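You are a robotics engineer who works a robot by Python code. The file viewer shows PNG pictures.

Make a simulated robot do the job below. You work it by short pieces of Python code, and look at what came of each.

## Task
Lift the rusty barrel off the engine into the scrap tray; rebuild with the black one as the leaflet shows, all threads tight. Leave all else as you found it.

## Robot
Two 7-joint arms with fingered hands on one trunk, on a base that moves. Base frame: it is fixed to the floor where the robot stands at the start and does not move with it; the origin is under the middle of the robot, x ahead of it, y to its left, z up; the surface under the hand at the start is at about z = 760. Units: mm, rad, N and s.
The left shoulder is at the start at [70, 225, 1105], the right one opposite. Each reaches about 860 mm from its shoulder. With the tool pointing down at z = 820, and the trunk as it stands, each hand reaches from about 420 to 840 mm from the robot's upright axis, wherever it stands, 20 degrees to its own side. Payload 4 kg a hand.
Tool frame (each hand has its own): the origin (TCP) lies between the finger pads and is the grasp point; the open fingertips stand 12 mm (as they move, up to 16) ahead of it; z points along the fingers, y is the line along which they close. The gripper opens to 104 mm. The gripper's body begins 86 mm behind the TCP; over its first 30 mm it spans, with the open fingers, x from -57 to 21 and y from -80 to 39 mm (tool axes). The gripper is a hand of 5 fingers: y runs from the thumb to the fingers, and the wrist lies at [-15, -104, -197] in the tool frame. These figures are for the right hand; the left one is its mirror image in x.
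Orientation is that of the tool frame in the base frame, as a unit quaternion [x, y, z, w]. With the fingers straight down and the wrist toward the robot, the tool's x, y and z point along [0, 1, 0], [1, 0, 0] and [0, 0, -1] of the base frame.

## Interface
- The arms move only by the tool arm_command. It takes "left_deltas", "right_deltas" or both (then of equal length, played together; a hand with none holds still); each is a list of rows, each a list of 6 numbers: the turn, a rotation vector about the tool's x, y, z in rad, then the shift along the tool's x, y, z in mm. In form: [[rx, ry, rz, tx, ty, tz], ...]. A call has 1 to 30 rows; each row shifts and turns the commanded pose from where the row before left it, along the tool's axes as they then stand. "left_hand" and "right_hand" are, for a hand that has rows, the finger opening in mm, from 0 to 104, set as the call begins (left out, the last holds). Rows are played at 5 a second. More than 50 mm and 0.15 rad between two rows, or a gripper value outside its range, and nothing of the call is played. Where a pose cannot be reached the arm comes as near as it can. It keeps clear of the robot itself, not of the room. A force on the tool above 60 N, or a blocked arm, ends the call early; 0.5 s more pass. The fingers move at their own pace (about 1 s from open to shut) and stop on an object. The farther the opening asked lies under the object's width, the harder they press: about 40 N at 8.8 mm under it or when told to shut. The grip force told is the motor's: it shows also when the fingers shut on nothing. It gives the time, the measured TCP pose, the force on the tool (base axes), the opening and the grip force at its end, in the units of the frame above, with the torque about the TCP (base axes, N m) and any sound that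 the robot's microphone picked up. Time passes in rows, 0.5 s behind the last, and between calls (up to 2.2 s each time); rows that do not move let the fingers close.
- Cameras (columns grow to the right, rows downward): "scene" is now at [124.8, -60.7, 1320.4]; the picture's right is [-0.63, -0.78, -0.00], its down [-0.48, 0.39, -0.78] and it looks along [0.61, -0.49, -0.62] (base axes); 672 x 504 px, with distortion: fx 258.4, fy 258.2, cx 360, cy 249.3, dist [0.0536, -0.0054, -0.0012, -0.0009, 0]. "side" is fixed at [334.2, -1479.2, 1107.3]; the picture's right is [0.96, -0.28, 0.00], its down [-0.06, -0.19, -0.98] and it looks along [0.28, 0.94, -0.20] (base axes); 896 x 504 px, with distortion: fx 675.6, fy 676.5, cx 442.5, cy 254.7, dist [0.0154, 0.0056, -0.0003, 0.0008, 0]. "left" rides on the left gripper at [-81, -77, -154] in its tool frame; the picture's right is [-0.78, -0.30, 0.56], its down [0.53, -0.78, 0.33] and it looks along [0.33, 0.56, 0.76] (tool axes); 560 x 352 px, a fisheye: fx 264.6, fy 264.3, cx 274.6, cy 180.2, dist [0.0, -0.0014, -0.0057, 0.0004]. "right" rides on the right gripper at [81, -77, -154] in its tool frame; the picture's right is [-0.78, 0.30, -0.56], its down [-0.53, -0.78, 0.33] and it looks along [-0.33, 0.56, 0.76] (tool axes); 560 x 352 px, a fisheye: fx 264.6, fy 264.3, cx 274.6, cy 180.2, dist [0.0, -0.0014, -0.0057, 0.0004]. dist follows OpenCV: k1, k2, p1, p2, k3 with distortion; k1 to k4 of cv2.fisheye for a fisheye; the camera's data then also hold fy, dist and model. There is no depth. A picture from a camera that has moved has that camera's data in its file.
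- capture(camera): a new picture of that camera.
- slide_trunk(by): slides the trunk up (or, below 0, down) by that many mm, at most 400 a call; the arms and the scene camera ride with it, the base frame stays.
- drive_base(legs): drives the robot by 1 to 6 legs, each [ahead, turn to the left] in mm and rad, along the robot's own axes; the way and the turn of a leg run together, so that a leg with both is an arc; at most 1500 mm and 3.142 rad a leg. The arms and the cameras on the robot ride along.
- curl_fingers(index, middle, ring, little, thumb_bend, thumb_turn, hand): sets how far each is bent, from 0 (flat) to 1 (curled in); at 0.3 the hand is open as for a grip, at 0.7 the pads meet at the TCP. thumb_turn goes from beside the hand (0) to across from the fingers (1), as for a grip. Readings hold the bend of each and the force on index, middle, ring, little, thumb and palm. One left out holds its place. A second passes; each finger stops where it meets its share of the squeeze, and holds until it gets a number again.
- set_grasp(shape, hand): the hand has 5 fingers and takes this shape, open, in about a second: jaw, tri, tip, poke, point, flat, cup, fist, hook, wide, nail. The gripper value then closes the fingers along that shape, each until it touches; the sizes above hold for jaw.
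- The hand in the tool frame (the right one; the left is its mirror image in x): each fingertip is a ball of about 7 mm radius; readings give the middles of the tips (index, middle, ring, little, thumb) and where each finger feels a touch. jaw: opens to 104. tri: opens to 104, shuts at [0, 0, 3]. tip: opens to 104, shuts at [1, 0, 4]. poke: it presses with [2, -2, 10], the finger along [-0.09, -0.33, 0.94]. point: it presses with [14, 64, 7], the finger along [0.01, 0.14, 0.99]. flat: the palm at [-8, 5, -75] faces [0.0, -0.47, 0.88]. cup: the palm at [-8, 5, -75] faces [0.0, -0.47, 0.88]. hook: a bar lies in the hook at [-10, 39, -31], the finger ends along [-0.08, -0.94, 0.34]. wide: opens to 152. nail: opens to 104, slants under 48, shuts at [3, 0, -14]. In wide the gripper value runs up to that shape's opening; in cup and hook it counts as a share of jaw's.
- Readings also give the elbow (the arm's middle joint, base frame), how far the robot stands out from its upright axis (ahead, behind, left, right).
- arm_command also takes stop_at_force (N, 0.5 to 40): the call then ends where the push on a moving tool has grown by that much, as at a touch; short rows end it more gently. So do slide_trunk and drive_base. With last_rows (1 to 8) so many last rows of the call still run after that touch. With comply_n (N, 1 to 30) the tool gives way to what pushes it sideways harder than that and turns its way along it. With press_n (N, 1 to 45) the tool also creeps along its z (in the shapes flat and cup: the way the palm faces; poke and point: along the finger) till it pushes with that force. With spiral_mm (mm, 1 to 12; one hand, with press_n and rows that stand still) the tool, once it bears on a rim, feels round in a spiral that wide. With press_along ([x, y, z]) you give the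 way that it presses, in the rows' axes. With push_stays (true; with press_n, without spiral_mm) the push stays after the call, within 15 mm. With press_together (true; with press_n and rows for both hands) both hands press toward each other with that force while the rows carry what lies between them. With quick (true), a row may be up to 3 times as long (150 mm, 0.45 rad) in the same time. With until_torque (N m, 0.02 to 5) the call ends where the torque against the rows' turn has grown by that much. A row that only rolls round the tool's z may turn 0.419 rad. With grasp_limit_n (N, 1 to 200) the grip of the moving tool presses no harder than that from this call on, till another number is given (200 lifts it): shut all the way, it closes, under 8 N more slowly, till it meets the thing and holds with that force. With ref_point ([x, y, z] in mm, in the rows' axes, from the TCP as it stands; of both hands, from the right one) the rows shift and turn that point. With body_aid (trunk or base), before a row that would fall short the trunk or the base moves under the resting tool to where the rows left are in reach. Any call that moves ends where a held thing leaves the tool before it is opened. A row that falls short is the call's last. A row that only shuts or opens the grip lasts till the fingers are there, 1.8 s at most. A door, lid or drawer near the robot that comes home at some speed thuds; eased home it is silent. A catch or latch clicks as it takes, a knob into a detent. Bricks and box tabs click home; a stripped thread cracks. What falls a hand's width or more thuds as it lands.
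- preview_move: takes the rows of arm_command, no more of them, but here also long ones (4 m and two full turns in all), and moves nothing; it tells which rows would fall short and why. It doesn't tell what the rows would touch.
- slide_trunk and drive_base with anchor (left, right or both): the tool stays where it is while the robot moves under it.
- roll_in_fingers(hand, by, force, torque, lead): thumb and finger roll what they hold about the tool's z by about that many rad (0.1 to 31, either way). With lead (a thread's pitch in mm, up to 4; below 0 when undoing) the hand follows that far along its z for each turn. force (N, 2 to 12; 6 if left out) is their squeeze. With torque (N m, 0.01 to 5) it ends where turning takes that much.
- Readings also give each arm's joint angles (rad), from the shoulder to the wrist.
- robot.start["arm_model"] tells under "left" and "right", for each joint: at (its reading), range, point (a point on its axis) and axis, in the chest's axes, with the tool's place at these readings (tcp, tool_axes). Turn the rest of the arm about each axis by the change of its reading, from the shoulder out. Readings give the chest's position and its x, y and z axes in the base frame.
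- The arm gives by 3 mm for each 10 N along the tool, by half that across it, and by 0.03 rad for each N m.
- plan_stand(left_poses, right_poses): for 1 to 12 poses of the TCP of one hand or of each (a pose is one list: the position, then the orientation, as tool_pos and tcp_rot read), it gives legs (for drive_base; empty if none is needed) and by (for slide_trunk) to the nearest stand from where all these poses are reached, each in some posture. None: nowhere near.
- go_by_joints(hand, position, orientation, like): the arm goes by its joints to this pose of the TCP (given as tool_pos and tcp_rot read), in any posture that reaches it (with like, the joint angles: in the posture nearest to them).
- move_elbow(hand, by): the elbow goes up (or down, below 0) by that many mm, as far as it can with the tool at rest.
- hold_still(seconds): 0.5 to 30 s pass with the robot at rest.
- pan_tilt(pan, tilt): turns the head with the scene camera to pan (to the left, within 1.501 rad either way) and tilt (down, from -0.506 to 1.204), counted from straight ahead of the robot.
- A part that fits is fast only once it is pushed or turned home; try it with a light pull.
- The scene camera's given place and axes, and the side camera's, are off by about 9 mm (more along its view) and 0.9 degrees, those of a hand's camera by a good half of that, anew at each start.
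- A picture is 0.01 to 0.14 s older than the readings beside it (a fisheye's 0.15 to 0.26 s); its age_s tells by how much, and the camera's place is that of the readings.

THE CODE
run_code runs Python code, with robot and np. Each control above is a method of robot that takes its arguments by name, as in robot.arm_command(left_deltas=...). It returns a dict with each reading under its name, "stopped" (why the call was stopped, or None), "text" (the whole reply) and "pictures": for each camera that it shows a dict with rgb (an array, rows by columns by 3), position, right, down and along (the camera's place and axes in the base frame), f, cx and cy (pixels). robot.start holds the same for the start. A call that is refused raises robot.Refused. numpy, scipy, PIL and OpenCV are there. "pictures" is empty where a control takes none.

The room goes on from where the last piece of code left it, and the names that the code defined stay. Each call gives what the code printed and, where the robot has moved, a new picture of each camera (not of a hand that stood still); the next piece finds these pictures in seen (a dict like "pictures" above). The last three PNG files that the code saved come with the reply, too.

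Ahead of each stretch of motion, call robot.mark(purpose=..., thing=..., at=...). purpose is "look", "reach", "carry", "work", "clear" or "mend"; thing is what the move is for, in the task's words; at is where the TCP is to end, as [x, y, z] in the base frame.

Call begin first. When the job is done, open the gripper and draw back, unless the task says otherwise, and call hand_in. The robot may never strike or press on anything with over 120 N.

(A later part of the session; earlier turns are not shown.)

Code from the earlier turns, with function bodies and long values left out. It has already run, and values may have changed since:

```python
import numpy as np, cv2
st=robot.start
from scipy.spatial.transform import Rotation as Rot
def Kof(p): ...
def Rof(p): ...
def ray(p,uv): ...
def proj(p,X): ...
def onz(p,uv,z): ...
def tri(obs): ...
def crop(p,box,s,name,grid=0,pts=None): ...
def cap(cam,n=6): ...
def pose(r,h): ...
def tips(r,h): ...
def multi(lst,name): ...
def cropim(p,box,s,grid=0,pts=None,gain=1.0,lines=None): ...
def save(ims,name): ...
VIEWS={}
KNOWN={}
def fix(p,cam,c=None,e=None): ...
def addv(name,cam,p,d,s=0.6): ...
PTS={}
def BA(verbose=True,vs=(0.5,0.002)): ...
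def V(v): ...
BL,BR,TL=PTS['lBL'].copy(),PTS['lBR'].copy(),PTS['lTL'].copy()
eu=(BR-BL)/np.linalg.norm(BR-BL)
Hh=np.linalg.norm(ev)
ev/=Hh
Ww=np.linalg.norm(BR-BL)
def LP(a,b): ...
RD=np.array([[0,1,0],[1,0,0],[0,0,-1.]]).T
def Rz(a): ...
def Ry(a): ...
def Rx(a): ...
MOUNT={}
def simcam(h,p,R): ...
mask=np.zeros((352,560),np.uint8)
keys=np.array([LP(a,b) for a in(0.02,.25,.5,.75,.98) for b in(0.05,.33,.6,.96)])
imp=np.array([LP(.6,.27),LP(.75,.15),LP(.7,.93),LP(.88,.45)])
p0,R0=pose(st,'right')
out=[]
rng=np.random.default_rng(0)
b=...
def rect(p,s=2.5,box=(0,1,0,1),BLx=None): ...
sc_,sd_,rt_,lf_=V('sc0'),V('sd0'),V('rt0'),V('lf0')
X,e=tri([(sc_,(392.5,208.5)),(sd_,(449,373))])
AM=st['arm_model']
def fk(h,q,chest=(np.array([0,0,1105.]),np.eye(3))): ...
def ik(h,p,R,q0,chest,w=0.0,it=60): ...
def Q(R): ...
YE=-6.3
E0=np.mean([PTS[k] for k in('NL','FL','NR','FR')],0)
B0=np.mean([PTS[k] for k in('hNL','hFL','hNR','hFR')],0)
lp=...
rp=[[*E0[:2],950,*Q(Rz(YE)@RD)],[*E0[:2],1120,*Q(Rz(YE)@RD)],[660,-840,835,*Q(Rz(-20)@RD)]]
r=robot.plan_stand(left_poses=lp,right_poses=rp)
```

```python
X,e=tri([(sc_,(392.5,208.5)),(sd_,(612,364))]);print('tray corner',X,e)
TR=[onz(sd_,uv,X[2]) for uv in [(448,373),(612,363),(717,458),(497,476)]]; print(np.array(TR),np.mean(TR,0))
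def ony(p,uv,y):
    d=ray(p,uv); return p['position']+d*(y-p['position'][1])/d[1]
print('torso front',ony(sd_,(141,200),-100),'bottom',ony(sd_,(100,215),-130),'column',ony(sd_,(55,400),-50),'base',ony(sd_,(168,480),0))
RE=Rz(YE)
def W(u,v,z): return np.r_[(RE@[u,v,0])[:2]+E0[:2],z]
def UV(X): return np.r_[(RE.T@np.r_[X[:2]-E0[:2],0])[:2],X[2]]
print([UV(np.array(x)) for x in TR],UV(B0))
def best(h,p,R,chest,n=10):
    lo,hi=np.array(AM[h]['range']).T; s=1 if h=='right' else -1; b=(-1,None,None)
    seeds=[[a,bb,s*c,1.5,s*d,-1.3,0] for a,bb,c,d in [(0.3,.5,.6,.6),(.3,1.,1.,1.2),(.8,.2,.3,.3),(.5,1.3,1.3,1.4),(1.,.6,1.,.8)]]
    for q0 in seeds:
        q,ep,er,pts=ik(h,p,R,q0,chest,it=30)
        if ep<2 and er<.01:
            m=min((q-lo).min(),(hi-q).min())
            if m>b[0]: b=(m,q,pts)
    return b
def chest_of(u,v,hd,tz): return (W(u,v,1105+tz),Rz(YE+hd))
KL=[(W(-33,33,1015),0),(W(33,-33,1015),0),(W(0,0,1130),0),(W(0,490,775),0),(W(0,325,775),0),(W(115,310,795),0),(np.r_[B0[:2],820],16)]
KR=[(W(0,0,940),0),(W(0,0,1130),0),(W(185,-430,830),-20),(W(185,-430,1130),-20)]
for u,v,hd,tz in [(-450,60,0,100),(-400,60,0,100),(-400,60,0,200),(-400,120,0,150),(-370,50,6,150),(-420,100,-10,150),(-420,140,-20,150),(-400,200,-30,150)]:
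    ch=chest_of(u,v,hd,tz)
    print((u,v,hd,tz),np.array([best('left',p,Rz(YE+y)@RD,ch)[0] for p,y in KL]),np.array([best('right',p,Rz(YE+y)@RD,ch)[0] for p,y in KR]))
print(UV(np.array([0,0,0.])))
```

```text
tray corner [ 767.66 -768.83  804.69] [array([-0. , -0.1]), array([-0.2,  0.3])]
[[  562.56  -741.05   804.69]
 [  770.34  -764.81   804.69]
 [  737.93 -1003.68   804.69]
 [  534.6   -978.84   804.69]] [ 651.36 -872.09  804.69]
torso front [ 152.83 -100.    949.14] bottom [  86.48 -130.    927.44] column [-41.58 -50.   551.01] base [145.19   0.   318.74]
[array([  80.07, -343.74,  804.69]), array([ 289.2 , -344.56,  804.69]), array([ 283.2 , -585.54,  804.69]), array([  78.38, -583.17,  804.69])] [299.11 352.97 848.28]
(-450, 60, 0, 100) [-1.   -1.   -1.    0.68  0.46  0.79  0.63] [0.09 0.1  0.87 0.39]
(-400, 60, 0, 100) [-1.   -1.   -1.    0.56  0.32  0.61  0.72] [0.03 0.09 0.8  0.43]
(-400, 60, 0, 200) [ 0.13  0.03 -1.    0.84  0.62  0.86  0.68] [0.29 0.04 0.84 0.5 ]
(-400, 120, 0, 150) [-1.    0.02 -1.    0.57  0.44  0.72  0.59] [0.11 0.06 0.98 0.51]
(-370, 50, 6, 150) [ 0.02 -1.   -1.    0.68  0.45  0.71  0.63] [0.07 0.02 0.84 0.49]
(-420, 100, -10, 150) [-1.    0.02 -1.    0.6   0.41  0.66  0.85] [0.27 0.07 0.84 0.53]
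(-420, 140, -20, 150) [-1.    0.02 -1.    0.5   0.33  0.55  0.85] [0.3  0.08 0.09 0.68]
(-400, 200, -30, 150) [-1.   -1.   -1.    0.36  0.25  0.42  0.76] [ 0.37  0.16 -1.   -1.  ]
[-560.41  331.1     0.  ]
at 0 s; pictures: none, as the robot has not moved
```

```python
from scipy.optimize import minimize
def rodr(a,t):
    K=np.array([[0,-a[2],a[1]],[a[2],0,-a[0]],[-a[1],a[0],0]]); return np.eye(3)+np.sin(t)*K+(1-np.cos(t))*K@K
AMn={h:(np.array(AM[h]['point']),np.array(AM[h]['axis'])/np.linalg.norm(AM[h]['axis'],axis=1)[:,None],np.array(AM[h]['at']),np.array(AM[h]['tcp']),np.array(AM[h]['tool_axes']).T) for h in AM}
def fk(h,q,chest=(np.array([0,0,1105.]),np.eye(3))):
    P0,A0_,at,tcp,ta=AMn[h]; R=np.eye(3); t=np.zeros(3); pts=np.zeros((7,3)); axs=np.zeros((7,3))
    for i in range(7):
        p=R@P0[i]+t; a=R@A0_[i]; pts[i]=p; axs[i]=a
        Q_=rodr(a,q[i]-at[i]); R=Q_@R; t=Q_@(t-p)+p
    c,C=chest
    return c+C@(R@tcp+t),C@R@ta,c+pts@C.T,axs@C.T
def best(h,p,R,chest,q0=None):
    lo,hi=np.array(AM[h]['range']).T; s=1 if h=='right' else -1
    q0=np.array([.5,.9,s*1.,1.5,s*1.1,-1.3,0]) if q0 is None else np.array(q0)
    q0=ik(h,p,R,q0,chest,it=15)[0]
    def ce(x):
        P_,R_,pts,axs=fk(h,x[:7],chest); return np.r_[(P_-p)/300,Rot.from_matrix(R_@R.T).as_rotvec()]
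    def cj(x):
        P_,R_,pts,axs=fk(h,x[:7],chest); return np.c_[np.vstack([np.cross(axs,P_-pts).T/300,axs.T]),np.zeros(6)]
    G=np.c_[np.vstack([np.eye(7),-np.eye(7)]),-np.ones(14)]
    s_=minimize(lambda x:-x[7],np.r_[q0,0],jac=lambda x:np.r_[np.zeros(7),-1.],method='SLSQP',constraints=[dict(type='eq',fun=ce,jac=cj),dict(type='ineq',fun=lambda x:G@x+np.r_[-lo,hi],jac=lambda x:G)],options=dict(maxiter=40,ftol=1e-3))
    if np.linalg.norm(ce(s_.x))>.01: return -1,s_.x[:7],None
    return s_.x[7],s_.x[:7],fk(h,s_.x[:7],chest)[2]
for u,v,hd,tz in [(-420,60,0,100),(-420,60,0,200),(-420,60,0,300),(-420,-20,0,200),(-420,100,-15,200)]:
    ch=chest_of(u,v,hd,tz); print((u,v,hd,tz))
    for z in (1015,1130):
        print(z,'L',np.array([best('left',W(0,0,z),Rz(YE+y)@RD,ch)[0] for y in(-135,-90,-45,0,45)]),'R',np.array([best('right',W(0,0,z),Rz(YE+y)@RD,ch)[0] for y in(-45,0,45,90,135)]))
    print('pegs L',np.array([best('left',W(0,400,775),Rz(YE+y)@RD,ch)[0] for y in(-90,-45,0,45)]),'R',np.array([best('right',W(0,400,775),Rz(YE+y)@RD,ch)[0] for y in(0,45,90)]),'barrel',np.array([best('left',np.r_[B0[:2],820],Rz(YE+y)@RD,ch)[0] for y in(-74,16)]))
```

```text
(-420, 60, 0, 100)
1015 L [ 0.67  0.62 -0.05 -0.08 -0.24] R [0.4  0.18 0.21 0.48 0.65]
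1130 L [ 0.55  0.7   0.48 -0.29 -0.39] R [0.48 0.26 0.3  0.55 0.48]
pegs L [0.93 0.67 0.45 0.43] R [-1.   -0.13 -0.19] barrel [-1.    0.98]
(-420, 60, 0, 200)
1015 L [ 0.66  0.67  0.45  0.14 -0.09] R [0.31 0.19 0.26 0.52 0.77]
1130 L [ 0.67  0.63  0.4  -0.11 -0.26] R [0.4  0.18 0.21 0.48 0.63]
pegs L [0.98 0.95 0.73 0.71] R [-1 -1 -1] barrel [-1.    0.63]
(-420, 60, 0, 300)
1015 L [0.62 0.8  0.59 0.36 0.06] R [0.19 0.39 0.42 0.66 0.85]
1130 L [ 0.66  0.65  0.43  0.1  -0.11] R [0.32 0.15 0.25 0.51 0.75]
pegs L [0.75 1.13 1.11 0.97] R [-1 -1 -1] barrel [-1 -1]
(-420, -20, 0, 200)
1015 L [ 0.79  0.55  0.31  0.18 -0.01] R [-0.05  0.16  0.37  0.6   0.77]
1130 L [ 0.65  0.51  0.26 -0.11 -0.2 ] R [0.37 0.35 0.32 0.56 0.67]
pegs L [0.85 1.14 0.86 0.78] R [-1 -1 -1] barrel [-1.    0.46]
(-420, 100, -15, 200)
1015 L [ 0.83  0.5   0.32  0.12 -0.09] R [0.04 0.17 0.45 0.74 0.67]
1130 L [ 0.76  0.46 -0.12 -0.12 -0.25] R [0.46 0.33 0.41 0.71 0.54]
pegs L [0.98 0.78 0.59 0.57] R [-1 -1 -1] barrel [-1.    1.05]
at 0 s; pictures: none, as the robot has not moved
```

```python
for u,v,hd,tz in [(-400,70,0,220),(-430,40,0,220),(-400,30,0,250),(-440,70,5,250)]:
    ch=chest_of(u,v,hd,tz); print((u,v,hd,tz))
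    f=lambda h,p,y:best(h,p,Rz(YE+y)@RD,ch)[0]
    print(' nuts -90',np.array([f('left',W(a,b,1015),-90) for a,b in[(33,33),(33,-33),(-33,-33)]]),'NL',np.array([f('left',W(-33,33,z),y) for z in(1015,1080) for y in(0,-20,-180)]))
    print(' pegs',np.array([f('left',W(0,b,775),y) for b in(325,490) for y in(-90,0)]),'rails',np.array([f('left',W(115,b,790),y) for b in(310,440) for y in(-90,0)]),'black',np.array([f('left',np.r_[B0[:2],830],y) for y in(-74,16)]))
    print(' right',np.array([f('right',W(0,0,z),y) for z in(950,1130) for y in(0,90)]),'tray',np.array([f('right',W(182,-440,838),y) for y in(-30,0,45)]))
ch=chest_of(-400,70,0,330); print([best('left',W(0,0,z),Rz(YE)@RD,ch)[0] for z in(950,1120)])
```

```text
(-400, 70, 0, 220)
 nuts -90 [0.69 0.7  0.59] NL [0.18 0.25 0.51 0.02 0.06 0.51]
 pegs [1.09 0.68 0.87 0.88] rails [0.95 0.94 0.57 1.06] black [-1.    0.77]
 right [0.29 0.56 0.1  0.4 ] tray [ 1.09  0.95 -1.  ]
(-430, 40, 0, 220)
 nuts -90 [0.77 0.76 0.63] NL [0.21 0.26 0.54 0.04 0.07 0.5 ]
 pegs [1.05 0.77 0.71 1.02] rails [ 0.68  1.06 -1.    1.23] black [-1.   0.4]
 right [0.41 0.69 0.24 0.53] tray [ 1.02  0.89 -1.  ]
(-400, 30, 0, 250)
 nuts -90 [0.68 0.78 0.55] NL [0.28 0.23 0.59 0.12 0.14 0.58]
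 pegs [1.07 0.81 0.64 1.08] rails [ 0.72  1.06 -1.    1.23] black [-1.    0.55]
 right [0.42 0.64 0.18 0.43] tray [ 1.09e+00  9.73e-01 -2.27e+10]
(-440, 70, 5, 250)
 nuts -90 [0.72 0.53 0.6 ] NL [0.26 0.36 0.34 0.11 0.18 0.35]
 pegs [1.03 0.93 0.46 1.13] rails [-1.    0.98 -1.    1.07] black [-1 -1]
 right [0.39 0.69 0.15 0.47] tray [ 0.85  0.65 -1.  ]
[np.float64(0.5123719767358537), np.float64(0.17728904233025375)]
at 0 s; pictures: none, as the robot has not moved
```

```python
S=W(-400,60,0); b=np.array(st['robot x, y, heading']); d=S[:2]-b[:2]; a=np.arctan2(d[1],d[0])
legs=[[0,float(a-b[2])],[float(np.linalg.norm(d)),0],[0,float(np.radians(YE)-a)]]; print(S,legs)
Rb=Rz(YE); pl=S+Rb@np.array([606.7,-76.1,1349.])
robot.mark(purpose='reach',thing='engine',at=[float(x) for x in pl])
r=robot.slide_trunk(by=220); print(r['stopped'])
r=robot.drive_base(legs=legs); print(r['stopped'])
robot.mark(purpose='look',thing='engine and parts stand',at=[float(x) for x in pl])
r=robot.pan_tilt(pan=0.2,tilt=1.0); print(r['text'])
```

```text
[ 129.69 -287.06    0.  ] [[0, -1.1496157358939167], [314.80567591064204, 0], [0, 1.038659993018274]]
None
None
time_s: 12.6
left_tool_pos: [714.6, -423.8, 1348.1]
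left_tcp_rot: [0.749, 0.663, 0.0, 0.0]
left_ft_force: [0.5, 0.0, 0.1]
left_moment: [0.02, 0.01, 0.04]
left_finger_gap: 103.8
left_gripper_force: 0.1
left_shape: jaw
left_bend: [0.3, 0.3, 0.3, 0.3, 0.3, 0.97]
left_finger forces: [0.0, 0.1, 0.1, 0.0, 0.1, 0.1]
left_fingertips: [[-6.0, 57.6, 2.7], [11.2, 59.4, 3.9], [28.2, 59.8, -0.1], [43.4, 56.9, -19.2], [-0.6, -58.6, 2.0]]
left_joint angles: [1.529, -0.267, -0.6, 1.122, 0.332, -1.976, 0.719]
left_elbow: [520.1, -196.4, 1324.7]
right_tool_pos: [377.6, -799.4, 1306.7]
right_tcp_rot: [0.749, 0.663, 0.0, 0.0]
right_ft_force: [0.7, -0.7, 0.0]
right_moment: [0.01, 0.03, 0.0]
right_finger_gap: 103.6
right_gripper_force: 0.1
right_shape: jaw
right_bend: [0.3, 0.3, 0.3, 0.3, 0.3, 0.97]
right_finger forces: [0.0, 0.0, 0.1, 0.1, 0.0, 0.0]
right_fingertips: [[6.7, 58.3, 2.3], [-10.6, 58.7, 3.5], [-28.5, 58.6, 0.2], [-43.4, 57.3, -19.0], [0.3, -58.2, 1.7]]
right_joint angles: [-0.141, 1.241, 1.175, 2.066, 1.529, -1.995, 0.208]
right_elbow: [121.3, -820.7, 1232.6]
trunk travel left (down, up): [-819.0, 121.0]
robot x, y, heading: [122.7, -270.4, -0.122]
stands out: [682.0, 270.0, 308.0, 605.0]
chest position: [121.7, -275.1, 1323.3]
chest axes: [[0.9925, -0.1221, -0.0001], [0.1221, 0.9925, 0.0003], [0.0001, -0.0003, 1.0]]
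head pan, tilt: [0.201, 0.998]
at 13 s; pictures: scene, right, left, side
```

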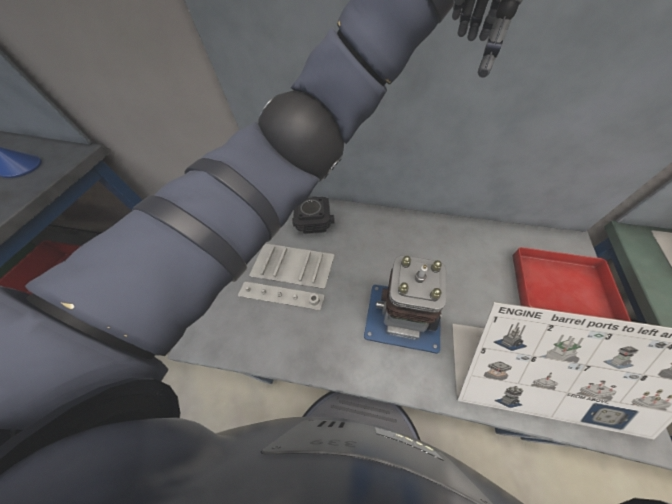

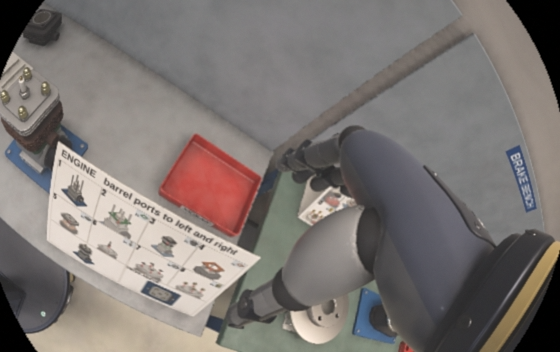

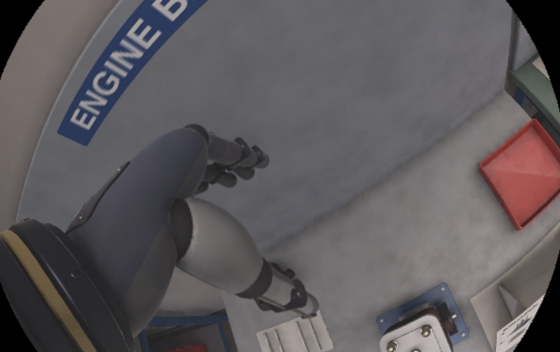

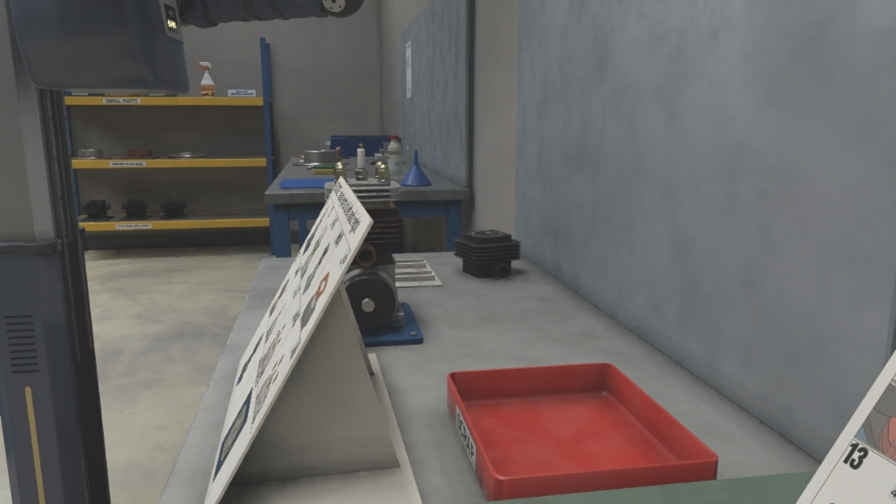

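```python
R1=r
A1={c:cap(c) for c in ['scene','right','left']}
def mount(r,h,q):
    p0,R0=pose(r,h); return R0.T@(q['position']-p0),np.degrees(Rot.from_matrix((Rof(q)@R0).T@MOUNT[h][1]).as_rotvec())
for h in('left','right'):
    print(h,mount(R1,h,A1[h]),MOUNT[h][0])
    print(fk(h,R1[h+'_joint angles'],(np.array(R1['chest position']),np.array(R1['chest axes']).T))[0],R1[h+'_tool_pos'])
names=[n for n in PTS if n not in KNOWN]; XX=np.array([PTS[n] for n in names])
s1,r1,l1=[fix(A1[c],c) for c in('scene','right','left')]
save(cropim(s1,(358,250,455,358),9,10,proj(s1,XX)),'a.png')
save(cropim(s1,(232,190,345,315),8,10,proj(s1,XX)),'b.png')
save([cropim(r1,(0,0,110,200),5,10,proj(r1,XX)),cropim(l1,(370,275,510,352),6,10,proj(l1,XX))],'c.png')
for c,q in(('s',s1),('r',r1),('l',l1)): print(c,{n:np.round(u,1).tolist() for n,u in zip(names,proj(q,XX))})
```

```text
left (array([ -80.85,  -77.06, -152.9 ]), array([-0.05,  0.05,  0.05])) [ -81.92  -76.28 -153.29]
[ 713.79 -424.03 1348.06] [714.6, -423.8, 1348.1]
right (array([  81.55,  -77.87, -153.6 ]), array([ 0.09,  0.12, -0.06])) [  79.1  -77.9 -152.1]
[ 377.05 -799.7  1306.65] [377.6, -799.4, 1306.7]
s {'FL': [407.2, 258.5], 'FR': [438.4, 262.9], 'NL': [404.6, 285.6], 'NR': [437.8, 290.9], 'hFL': [302.0, 200.0], 'hFR': [321.1, 198.6], 'hNL': [301.5, 214.6], 'hNR': [321.6, 213.0], 'kFL': [245.1, 281.4], 'kFR': [324.9, 294.5], 'kNL': [238.4, 295.8], 'kNR': [320.9, 309.5], 'lBL': [459.8, 400.1], 'lBR': [659.8, 439.1], 'lTL': [495.1, 302.2], 'lb': [453.7, 322.8], 'mFL': [264.8, 242.8], 'mFR': [334.9, 253.7], 'mNL': [249.6, 275.7], 'mNR': [325.4, 287.7], 'sFL': [377.5, 288.1], 'sFR': [437.1, 298.1], 'sNL': [370.4, 333.4], 'sNR': [436.0, 345.9], 'sock': [314.3, 297.7], 'tip': [425.3, 265.1]}
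r {'FL': [26.8, 70.3], 'FR': [45.6, 84.6], 'NL': [4.1, 93.1], 'NR': [22.1, 108.9], 'hFL': [41.8, 9.5], 'hFR': [55.2, 12.6], 'hNL': [30.3, 20.9], 'hNR': [44.0, 24.2], 'kFL': [-29.1, 68.5], 'kFR': [2.2, 100.9], 'kNL': [-38.2, 78.8], 'kNR': [-7.8, 112.8], 'lBL': [48.9, 239.7], 'lBR': [197.4, 316.0], 'lTL': [58.6, 141.1], 'lb': [83.8, 175.4], 'mFL': [0.5, 40.4], 'mFR': [33.8, 67.5], 'mNL': [-24.6, 64.8], 'mNR': [6.3, 95.0], 'sFL': [39.9, 112.6], 'sFR': [82.9, 145.4], 'sNL': [9.2, 150.5], 'sNR': [52.4, 187.1], 'sock': [-8.1, 99.1], 'tip': [21.3, 76.1]}
l {'FL': [390.6, 348.5], 'FR': [425.8, 331.9], 'NL': [403.1, 379.3], 'NR': [438.7, 363.9], 'hFL': [251.4, 283.3], 'hFR': [265.0, 269.9], 'hNL': [261.9, 300.6], 'hNR': [276.6, 287.2], 'kFL': [269.6, 373.0], 'kFR': [338.8, 353.8], 'kNL': [274.4, 385.7], 'kNR': [344.7, 368.0], 'lBL': [496.6, 355.4], 'lBR': [602.3, 252.1], 'lTL': [496.7, 333.0], 'lb': [469.9, 298.0], 'mFL': [256.6, 332.3], 'mFR': [319.4, 308.7], 'mNL': [268.9, 367.1], 'mNR': [334.8, 347.5], 'sFL': [382.3, 320.2], 'sFR': [443.7, 288.0], 'sNL': [400.8, 364.5], 'sNR': [463.7, 334.2], 'sock': [331.7, 365.2], 'tip': [412.3, 362.7]}
at 13 s; pictures: a.png, b.png, c.png
```

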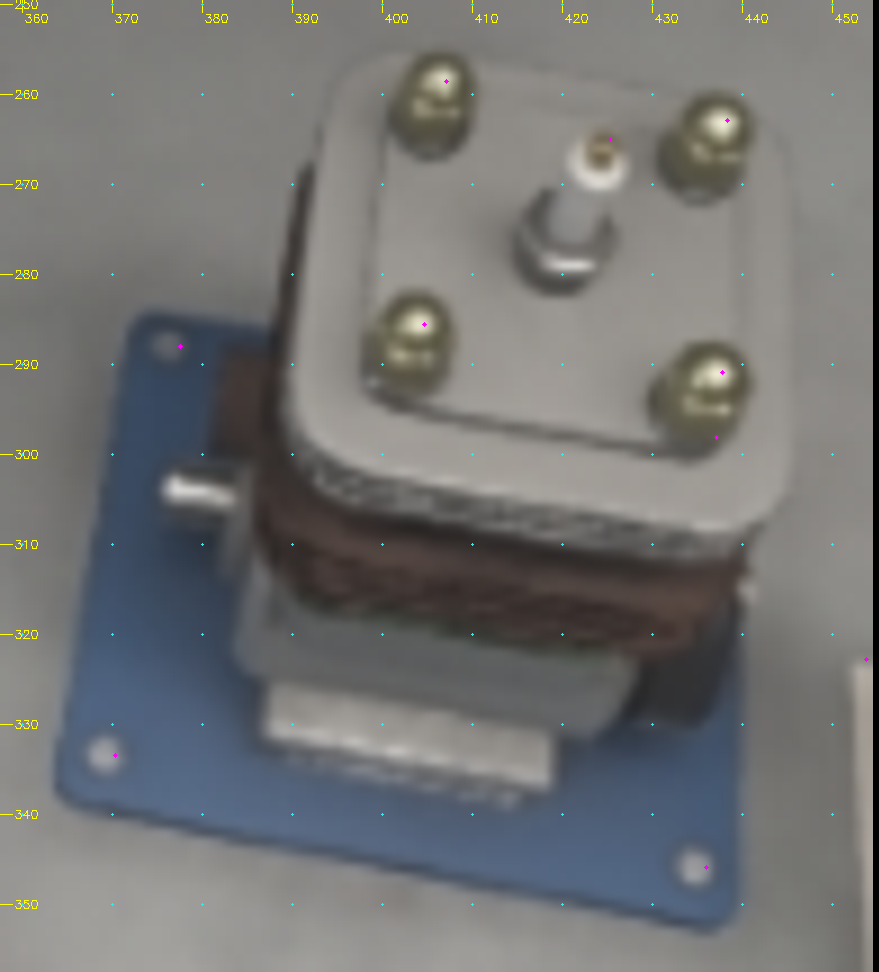

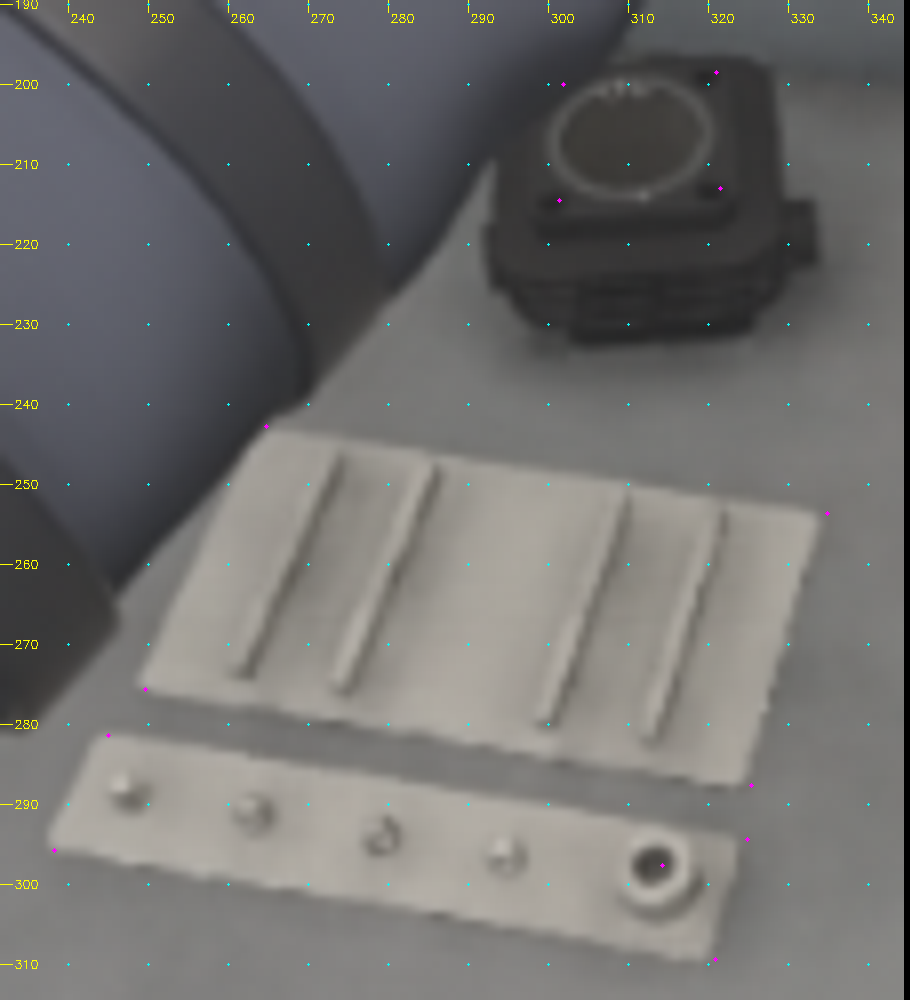

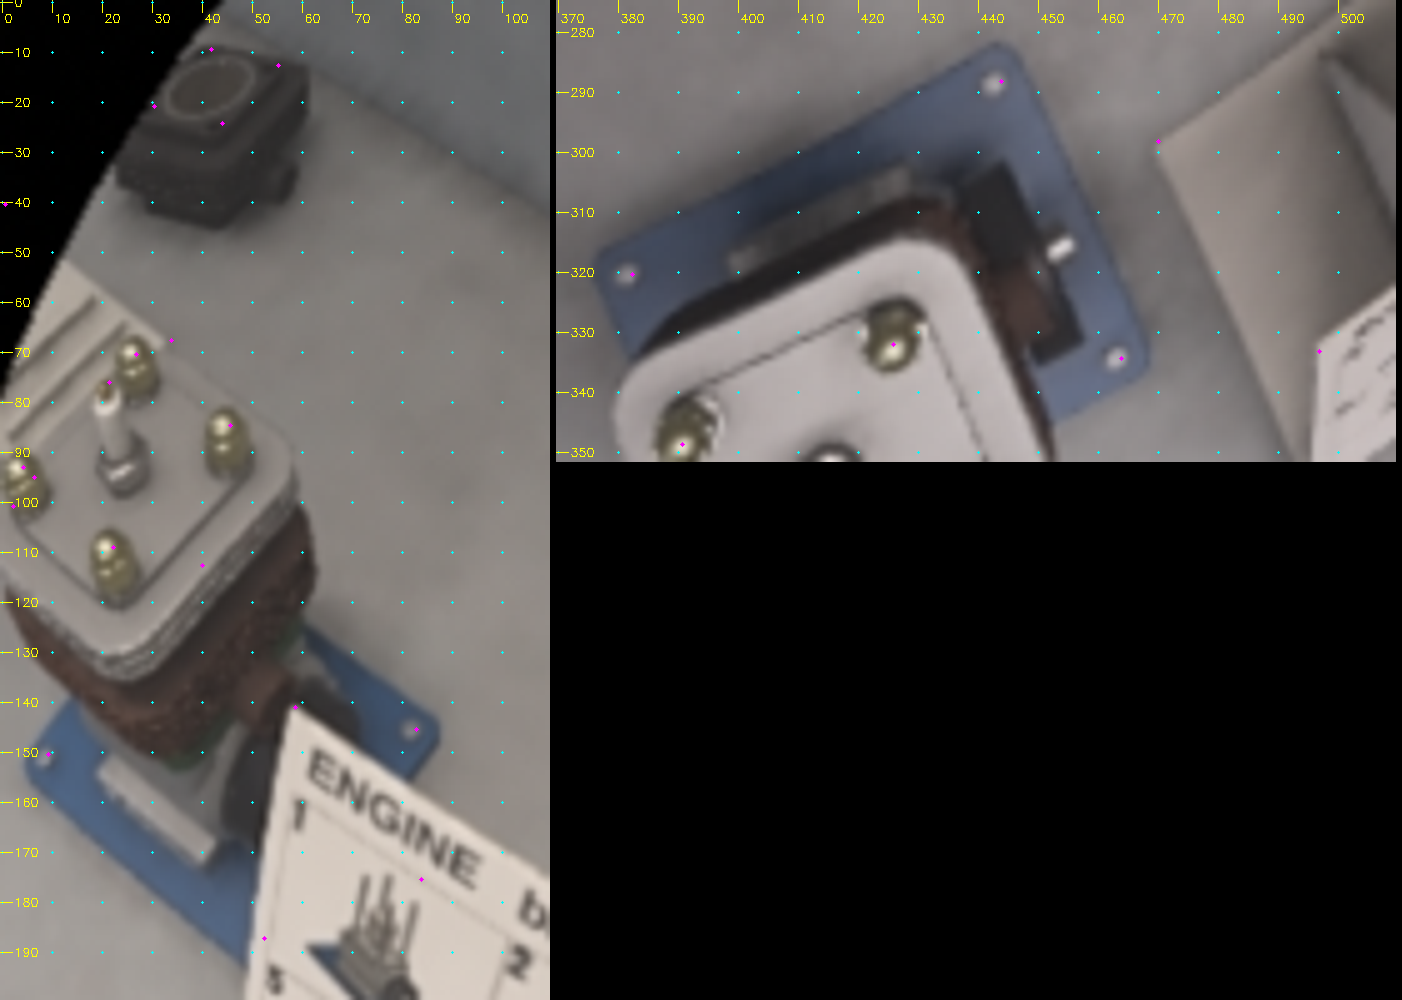

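```python
addv('sc1','scene',A1['scene'],dict(FL=(406.2,259.3),FR=(437.2,263.8),NL=(403.7,286),NR=(436.6,291.5),tip=(424.4,266.2),sFL=(376.2,288),sNL=(369.2,333.4),sNR=(434.7,345.8),lb=(452.3,323.1),
  hNL=(300.5,214.6),hNR=(320.3,213.2),hFR=(319.8,198.8),sock=(313.2,297.6),mFR=(334,253.4),mNR=(324.4,288),mNL=(248.5,275.6),kFL=(243.7,281.2),kNL=(237.2,295.8),kNR=(319.9,309.6),kFR=(323.9,294.2)))
addv('rt1','right',A1['right'],dict(FL=(26.2,70.6),FR=(44.7,84.8),NR=(21.3,109.2),NL=(3.5,93.5,1),tip=(20.7,77),sNL=(8.2,151),sFR=(81.6,145.5),lTL=(57.7,140.3)))
addv('lf1','left',A1['left'],dict(FR=(425.4,332.2),FL=(390.4,348.7,1),sFL=(381.3,320.4),sFR=(442.5,288.4),sNR=(463,334.4),lb=(469.7,298.3),lTL=(496.2,332.3)))
BA()
robot.mark(purpose='reach',thing='cap nut',at=[float(x) for x in W(33,-33,1016)])
r=robot.set_grasp(shape='tip',hand='left'); print('\n'.join(l for l in r['text'].split('\n') if l.startswith('left')))
```

```text
scene [ 3.88 -4.8   8.09] [0.73 0.54 0.41]
side [ 2.62 -3.2   6.55] [-0.04  0.08 -0.12]
left [-1.12  2.66  2.31] [-0.42  0.21  0.25]
right [ 3.79 -1.87  9.16] [-0.07 -0.11  0.14]
FL [ 556.2  -361.34 1026.42] [1.09 0.89 0.9 ]
FR [ 549.56 -427.25 1026.44] [1.01 0.86 0.89]
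NL [ 491.04 -354.03 1026.47] [1.02 0.89 0.9 ]
NR [ 483.98 -419.58 1026.41] [0.99 0.86 0.9 ]
hFL [882.23 -34.39 848.58] [3.58 1.66 2.93]
hFR [893.91 -99.01 848.58] [3.47 1.5  2.93]
hNL [816.67 -45.17 848.58] [2.93 1.48 2.92]
hNR [ 828.22 -110.58  848.58] [2.97 1.37 2.93]
kFL [601.48 107.01 764.06] [1.94 1.68 1.95]
kFR [ 573.32 -149.3   764.31] [1.52 1.23 1.93]
kNL [552.57 111.59 763.97] [1.82 1.67 1.95]
kNR [ 525.02 -144.38  763.81] [1.42 1.15 1.91]
lBL [ 322.06 -520.27  761.74] [1.68 2.01 4.33]
lBR [ 288.48 -946.75  758.65] [ 3.16 15.33 11.47]
lTL [ 469.46 -527.39 1025.54] [1.02 1.08 1.09]
lb [ 512.46 -532.45  762.96] [1.47 1.36 1.96]
mFL [751.44  86.24 764.13] [2.29 1.77 1.95]
mFR [ 723.4  -161.62  764.39] [1.73 1.29 1.83]
mNL [622.06  99.01 763.95] [2.   1.69 1.96]
mNR [ 595.79 -147.51  764.14] [1.55 1.18 1.92]
sFL [ 601.01 -309.39  774.47] [1.5  1.27 1.66]
sFR [ 580.76 -488.12  774.4 ] [1.53 1.44 1.64]
sNL [ 461.78 -294.09  774.45] [1.27 1.07 1.65]
sNR [ 441.88 -472.24  774.45] [1.38 1.22 1.66]
sock [ 551.96 -123.13  785.46] [1.53 1.14 2.4 ]
tip [ 520.68 -390.45 1062.17] [1.   0.87 0.95]
cost 22.410220467015797 118
left_tool_pos: [714.4, -423.8, 1348.2]
left_tcp_rot: [0.749, 0.663, 0.0, 0.0]
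left_ft_force: [-0.4, 0.7, 0.6]
left_moment: [0.03, 0.0, -0.01]
left_finger_gap: 97.7
left_gripper_force: 0.0
left_shape: tip
left_bend: [0.31, 0.92, 0.93, 0.92, 0.33, 0.97]
left_finger forces: [0.1, 0.1, 0.0, 0.0, 0.0, 0.1]
left_fingertips: [[0.3, 57.9, 2.7], [9.2, -2.8, -45.3], [26.1, -7.6, -52.1], [37.1, -8.3, -55.7], [-0.6, -58.6, 2.0]]
left_joint angles: [1.529, -0.267, -0.6, 1.122, 0.332, -1.977, 0.719]
left_elbow: [520.1, -196.4, 1324.7]
at 14 s; pictures: scene, left, side
```

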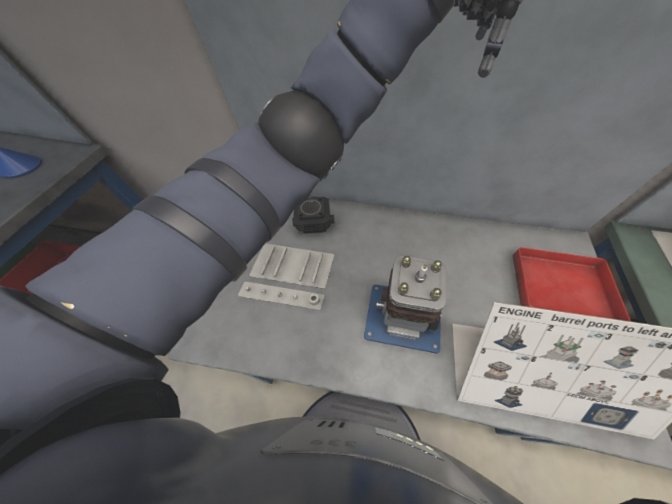

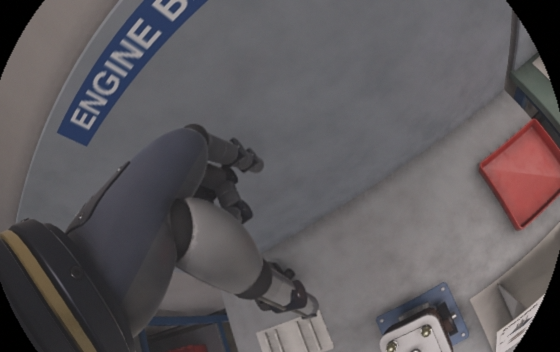

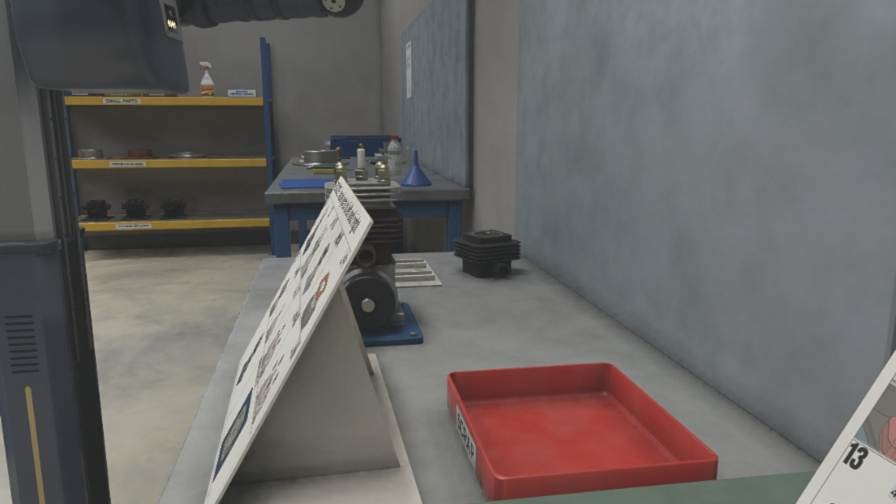

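```python
from scipy.spatial.transform import Slerp
LAST={'r':r}; MLOG={'left':[],'right':[]}
for h in MLOG:
    MLOG[h].append(MOUNT[h][0]); MLOG[h].append(mount(R1,h,A1[h])[0])
def HR(yaw): return Rz(YE+yaw)@RD
def cur(h): return pose(LAST['r'],h)
def path(p0,R0,wps,vmax=42,wmax=.135,blend=40,nmin=2):
    """wps: list of (pos,R). rounded corners, eased ends; returns poses"""
    Ps=[np.array(p0,float)]+[np.array(w[0],float) for w in wps]; Rs=[R0]+[w[1] for w in wps]
    seg=[max(np.linalg.norm(Ps[i+1]-Ps[i]),Rot.from_matrix(Rs[i].T@Rs[i+1]).magnitude()*vmax/wmax,1e-3) for i in range(len(wps))]
    s=np.r_[0,np.cumsum(seg)]; sl=Slerp(s,Rot.from_matrix(Rs)); Pa=np.array(Ps)
    lin=lambda t:np.array([np.interp(t,s,Pa[:,k]) for k in range(3)])
    def at(t):
        t=min(max(t,0),s[-1])
        for i in range(1,len(s)-1):
            b=min(blend,seg[i-1]/2,seg[i]/2)
            if abs(t-s[i])<b:
                w=(t-s[i]+b)/(2*b); return (1-w)**2*lin(s[i]-b)+2*w*(1-w)*Pa[i]+w*w*lin(s[i]+b),sl(t).as_matrix()
        return lin(t),sl(t).as_matrix()
    n=nmin
    while True:
        w=np.minimum(np.minimum(np.arange(1,n+1)/2.2,np.arange(n,0,-1)/2.6),1.)
        if s[-1]*w.max()/w.sum()<=vmax: break
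        n+=1
    return [at(t) for t in np.cumsum(w)/w.sum()*s[-1]]
def rows_of(p0,R0,poses):
    rows=[];p,R=p0,R0
    for q,S_ in poses:
        rows.append([float(x) for x in np.r_[Rot.from_matrix(R.T@S_).as_rotvec(),R.T@(q-p)]]); p,R=q,S_
    return rows
def rep(r,h='left',more=False):
    LAST['r']=r
    if h in r.get('pictures',{}): MLOG[h].append(mount(r,h,r['pictures'][h])[0])
    p,R=pose(r,h); e=Rot.from_matrix(R@HR(0).T).as_euler('xyz',degrees=True)
    print('t %.1f'%r['time_s'],h,'uvz',UV(p),'rpy',e,'F',np.array(r[h+'_ft_force']),'M',np.array(r[h+'_moment']),'gap',r[h+'_finger_gap'],'grip',r[h+'_gripper_force'],'stop:',r['stopped'])
    std=('time_s','left_','right_','trunk travel','robot x','stands out','chest ','head pan')
    ex=[l for l in r['text'].split('\n') if l and not l.startswith(std)]
    if ex: print('   ',ex)
    if more: print('    ff',r[h+'_finger forces'],'tips',r[h+'_fingertips'][0],r[h+'_fingertips'][4],'q',r[h+'_joint angles'],'elbow',UV(np.array(r[h+'_elbow'])),'chest z',r['chest position'][2])
    return r
def plan(h,wps,**k):
    p0,R0=cur(h); return rows_of(p0,R0,path(p0,R0,wps,**k))
def prev(h,wps,**k):
    rows=plan(h,wps,**k); print(len(rows),robot.preview_move(**{h+'_deltas':rows[:30]})['text'])
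def mv(h,wps,hand=None,vmax=42,blend=40,nmin=2,more=False,**k):
    rows=plan(h,wps,vmax=vmax,blend=blend,nmin=nmin); assert len(rows)<=30,len(rows)
    a={h+'_deltas':rows}
    if hand is not None: a[h+'_hand']=hand
    return rep(robot.arm_command(**a,**k),h,more)
def mark(purpose,thing,at): robot.mark(purpose=purpose,thing=thing,at=[float(x) for x in at])
def N(k,z): return np.r_[PTS[k][:2],z]
prev('left',[(N('FL',1085),HR(-60))])
ch=(np.array(r['chest position']),np.array(r['chest axes']).T)
for k,ys in dict(FL=(-90,-60,-30),FR=(-165,-135,-105),NR=(-225,-200,-180,-100),NL=(0,15,30,-190)).items():
    print(k,[(y,round(best('left',N(k,1020),HR(y),ch)[0],2),round(best('left',N(k,1070),HR(y),ch)[0],2)) for y in ys])
```

```text
10 every row is in reach
left fingertips at the last pose, as now bent (base frame): [[579.0, -414.0, 1083.0], [562.0, -353.0, 1132.0], [576.0, -344.0, 1140.0], [585.0, -338.0, 1146.0], [532.0, -306.0, 1083.0]]
FL [(-90, np.float64(0.71), np.float64(0.67)), (-60, np.float64(0.53), np.float64(0.49)), (-30, np.float64(0.3), np.float64(0.14))]
FR [(-165, np.float64(0.32), np.float64(0.34)), (-135, np.float64(0.52), np.float64(0.53)), (-105, np.float64(0.66), np.float64(0.67))]
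NR [(-225, np.float64(-0.46), np.float64(-0.54)), (-200, np.float64(0.22), np.float64(0.23)), (-180, np.float64(0.33), np.float64(0.34)), (-100, np.float64(0.67), np.float64(0.63))]
NL [(0, np.float64(0.17), np.float64(0.04)), (15, np.float64(0.1), np.float64(-0.01)), (30, np.float64(0.03), np.float64(-0.07)), (-190, np.float64(0.45), np.float64(0.46))]
at 16 s; pictures: scene, side
```

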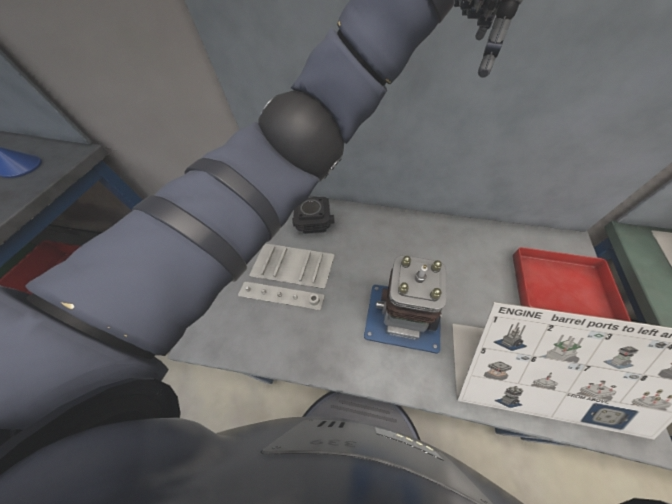

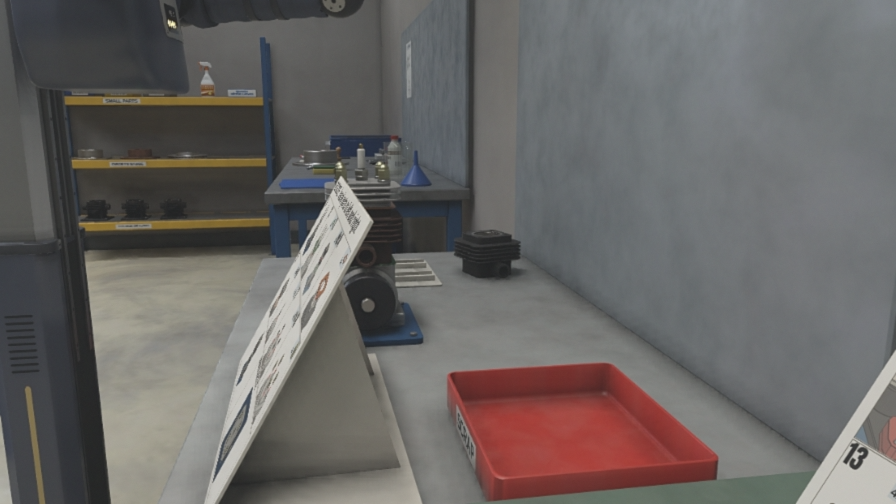

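```python
mark('reach','far left cap nut',N('FL',1022))
tgt=(N('FL',1078),HR(-60))
r=mv('left',[(N('FL',1130),HR(-60)),tgt],hand=36,more=True)
print(UV(tgt[0]),MLOG['left'])
A2={c:cap(c,4) for c in ['scene','left','side']}; R2=r
l2,d2,s2=fix(A2['left'],'left'),fix(A2['side'],'side'),fix(A2['scene'],'scene')
XX=np.array([PTS[n] for n in names]); TT=tips(r,'left')
save(cropim(l2,(200,130,480,352),4,10,proj(l2,np.vstack([XX,TT]))),'a.png')
save(cropim(d2,(310,50,440,215),6,10,proj(d2,np.vstack([XX,TT])),1.3),'b.png')
```

```text
t 18.6 left uvz [  31.21   34.53 1080.  ] rpy [ -0.07  -0.22 -60.05] F [0.3 0.  0.5] M [0.04 0.01 0.04] gap 35.6 grip 0.0 stop: None
    ["left joints allow a turn about the tool's z of: [3.316, -1.047]"]
    ff [0.0, 0.0, 0.0, 0.1, 0.0, 0.0] tips [0.2, 24.6, 4.0] [0.5, -25.4, 2.7] q [0.988, 0.429, -1.082, 2.04, 0.948, -1.367, 0.333] elbow [ -75.3   411.52 1161.7 ] chest z 1321.7
[  32.08   32.97 1078.  ] [array([ -81.92,  -76.28, -153.29]), array([ -80.85,  -77.06, -152.9 ])]
at 19 s; pictures: scene, left, side, a.png, b.png
```

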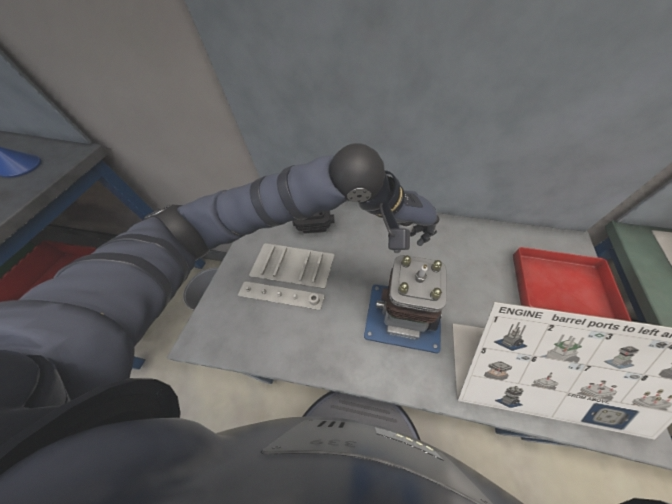

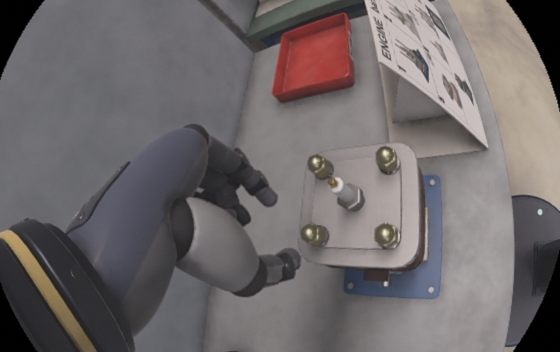

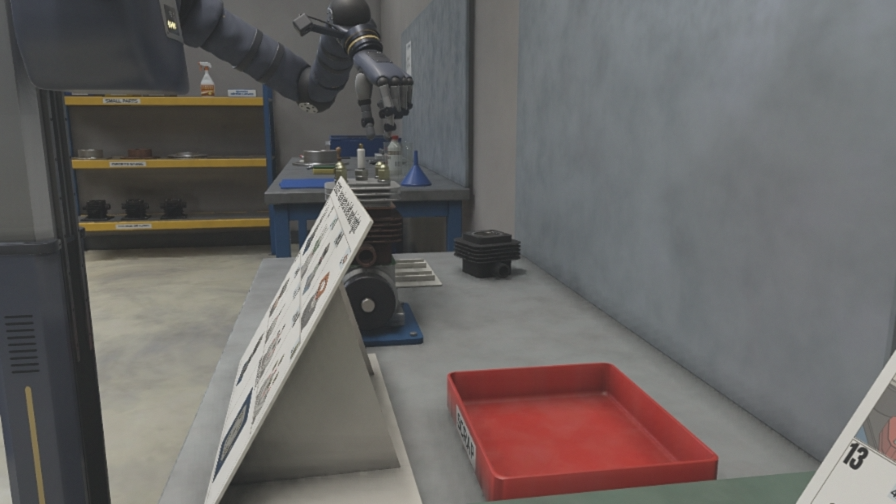

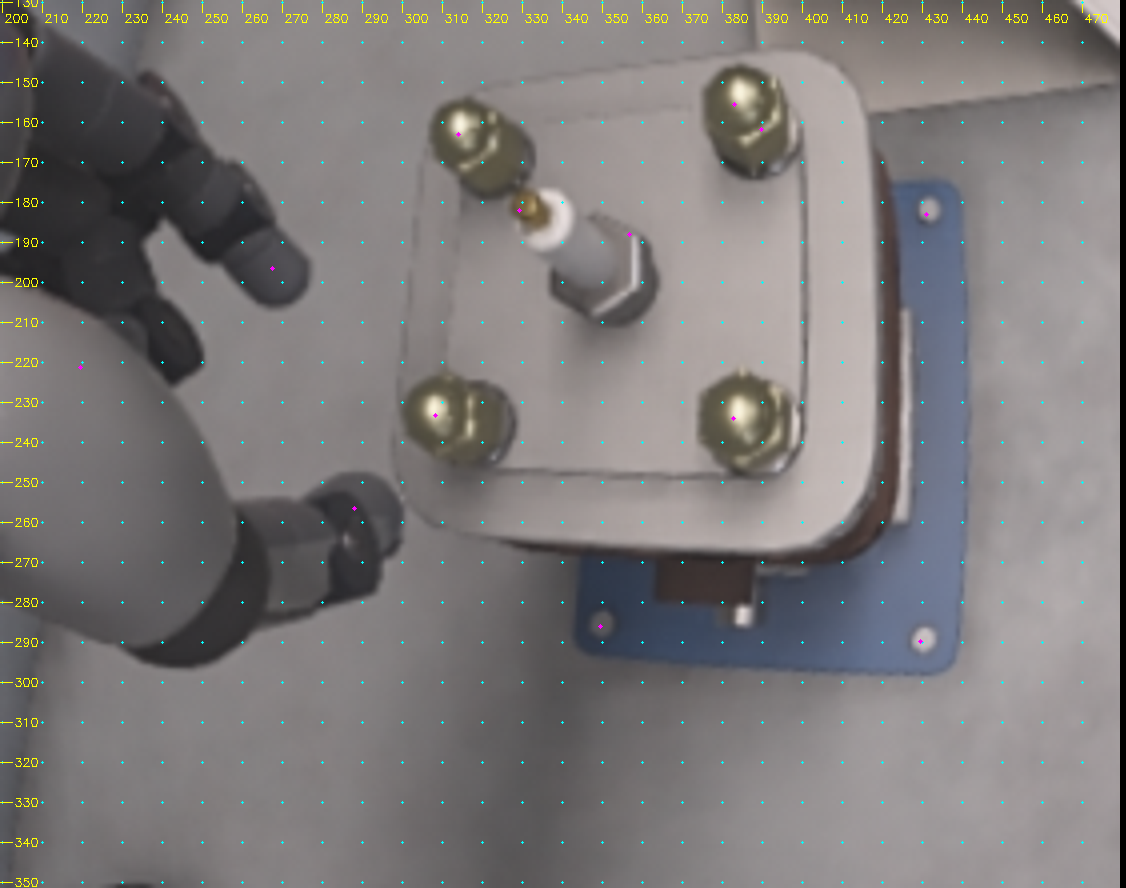

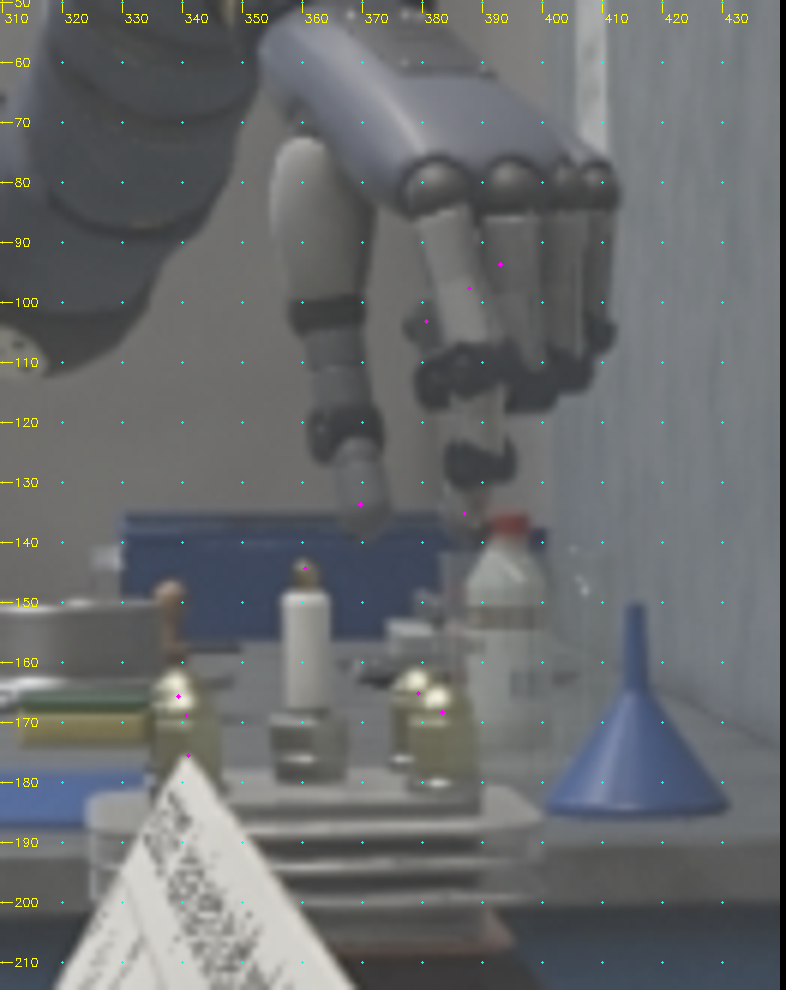

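```python
print(mount(R2,'left',A2['left']), r['pictures'].keys())
rr=robot.capture(camera='left'); print([k for k in rr.keys()], rr['pictures']['left']['position'],A2['left']['position'],seen['left']['position'])
save(cropim(l2,(295,138,415,258),9,10),'a.png')
save([cropim(l2,(250,180,305,275),9,10,proj(l2,TT),1.4),cropim(d2,(355,115,400,190),11,10,proj(d2,TT),1.4)],'b.png')
```

```text
(array([ -81.07,  -76.56, -153.03]), array([ 0.09, -0.  , -0.01])) dict_keys([])
['stopped', 'text', 'taken', 'pictures'] [ 450.4 -321.5 1232.8] [ 450.4 -321.5 1232.8] [ 450.4 -321.5 1232.8]
at 19 s; pictures: a.png, b.png
```

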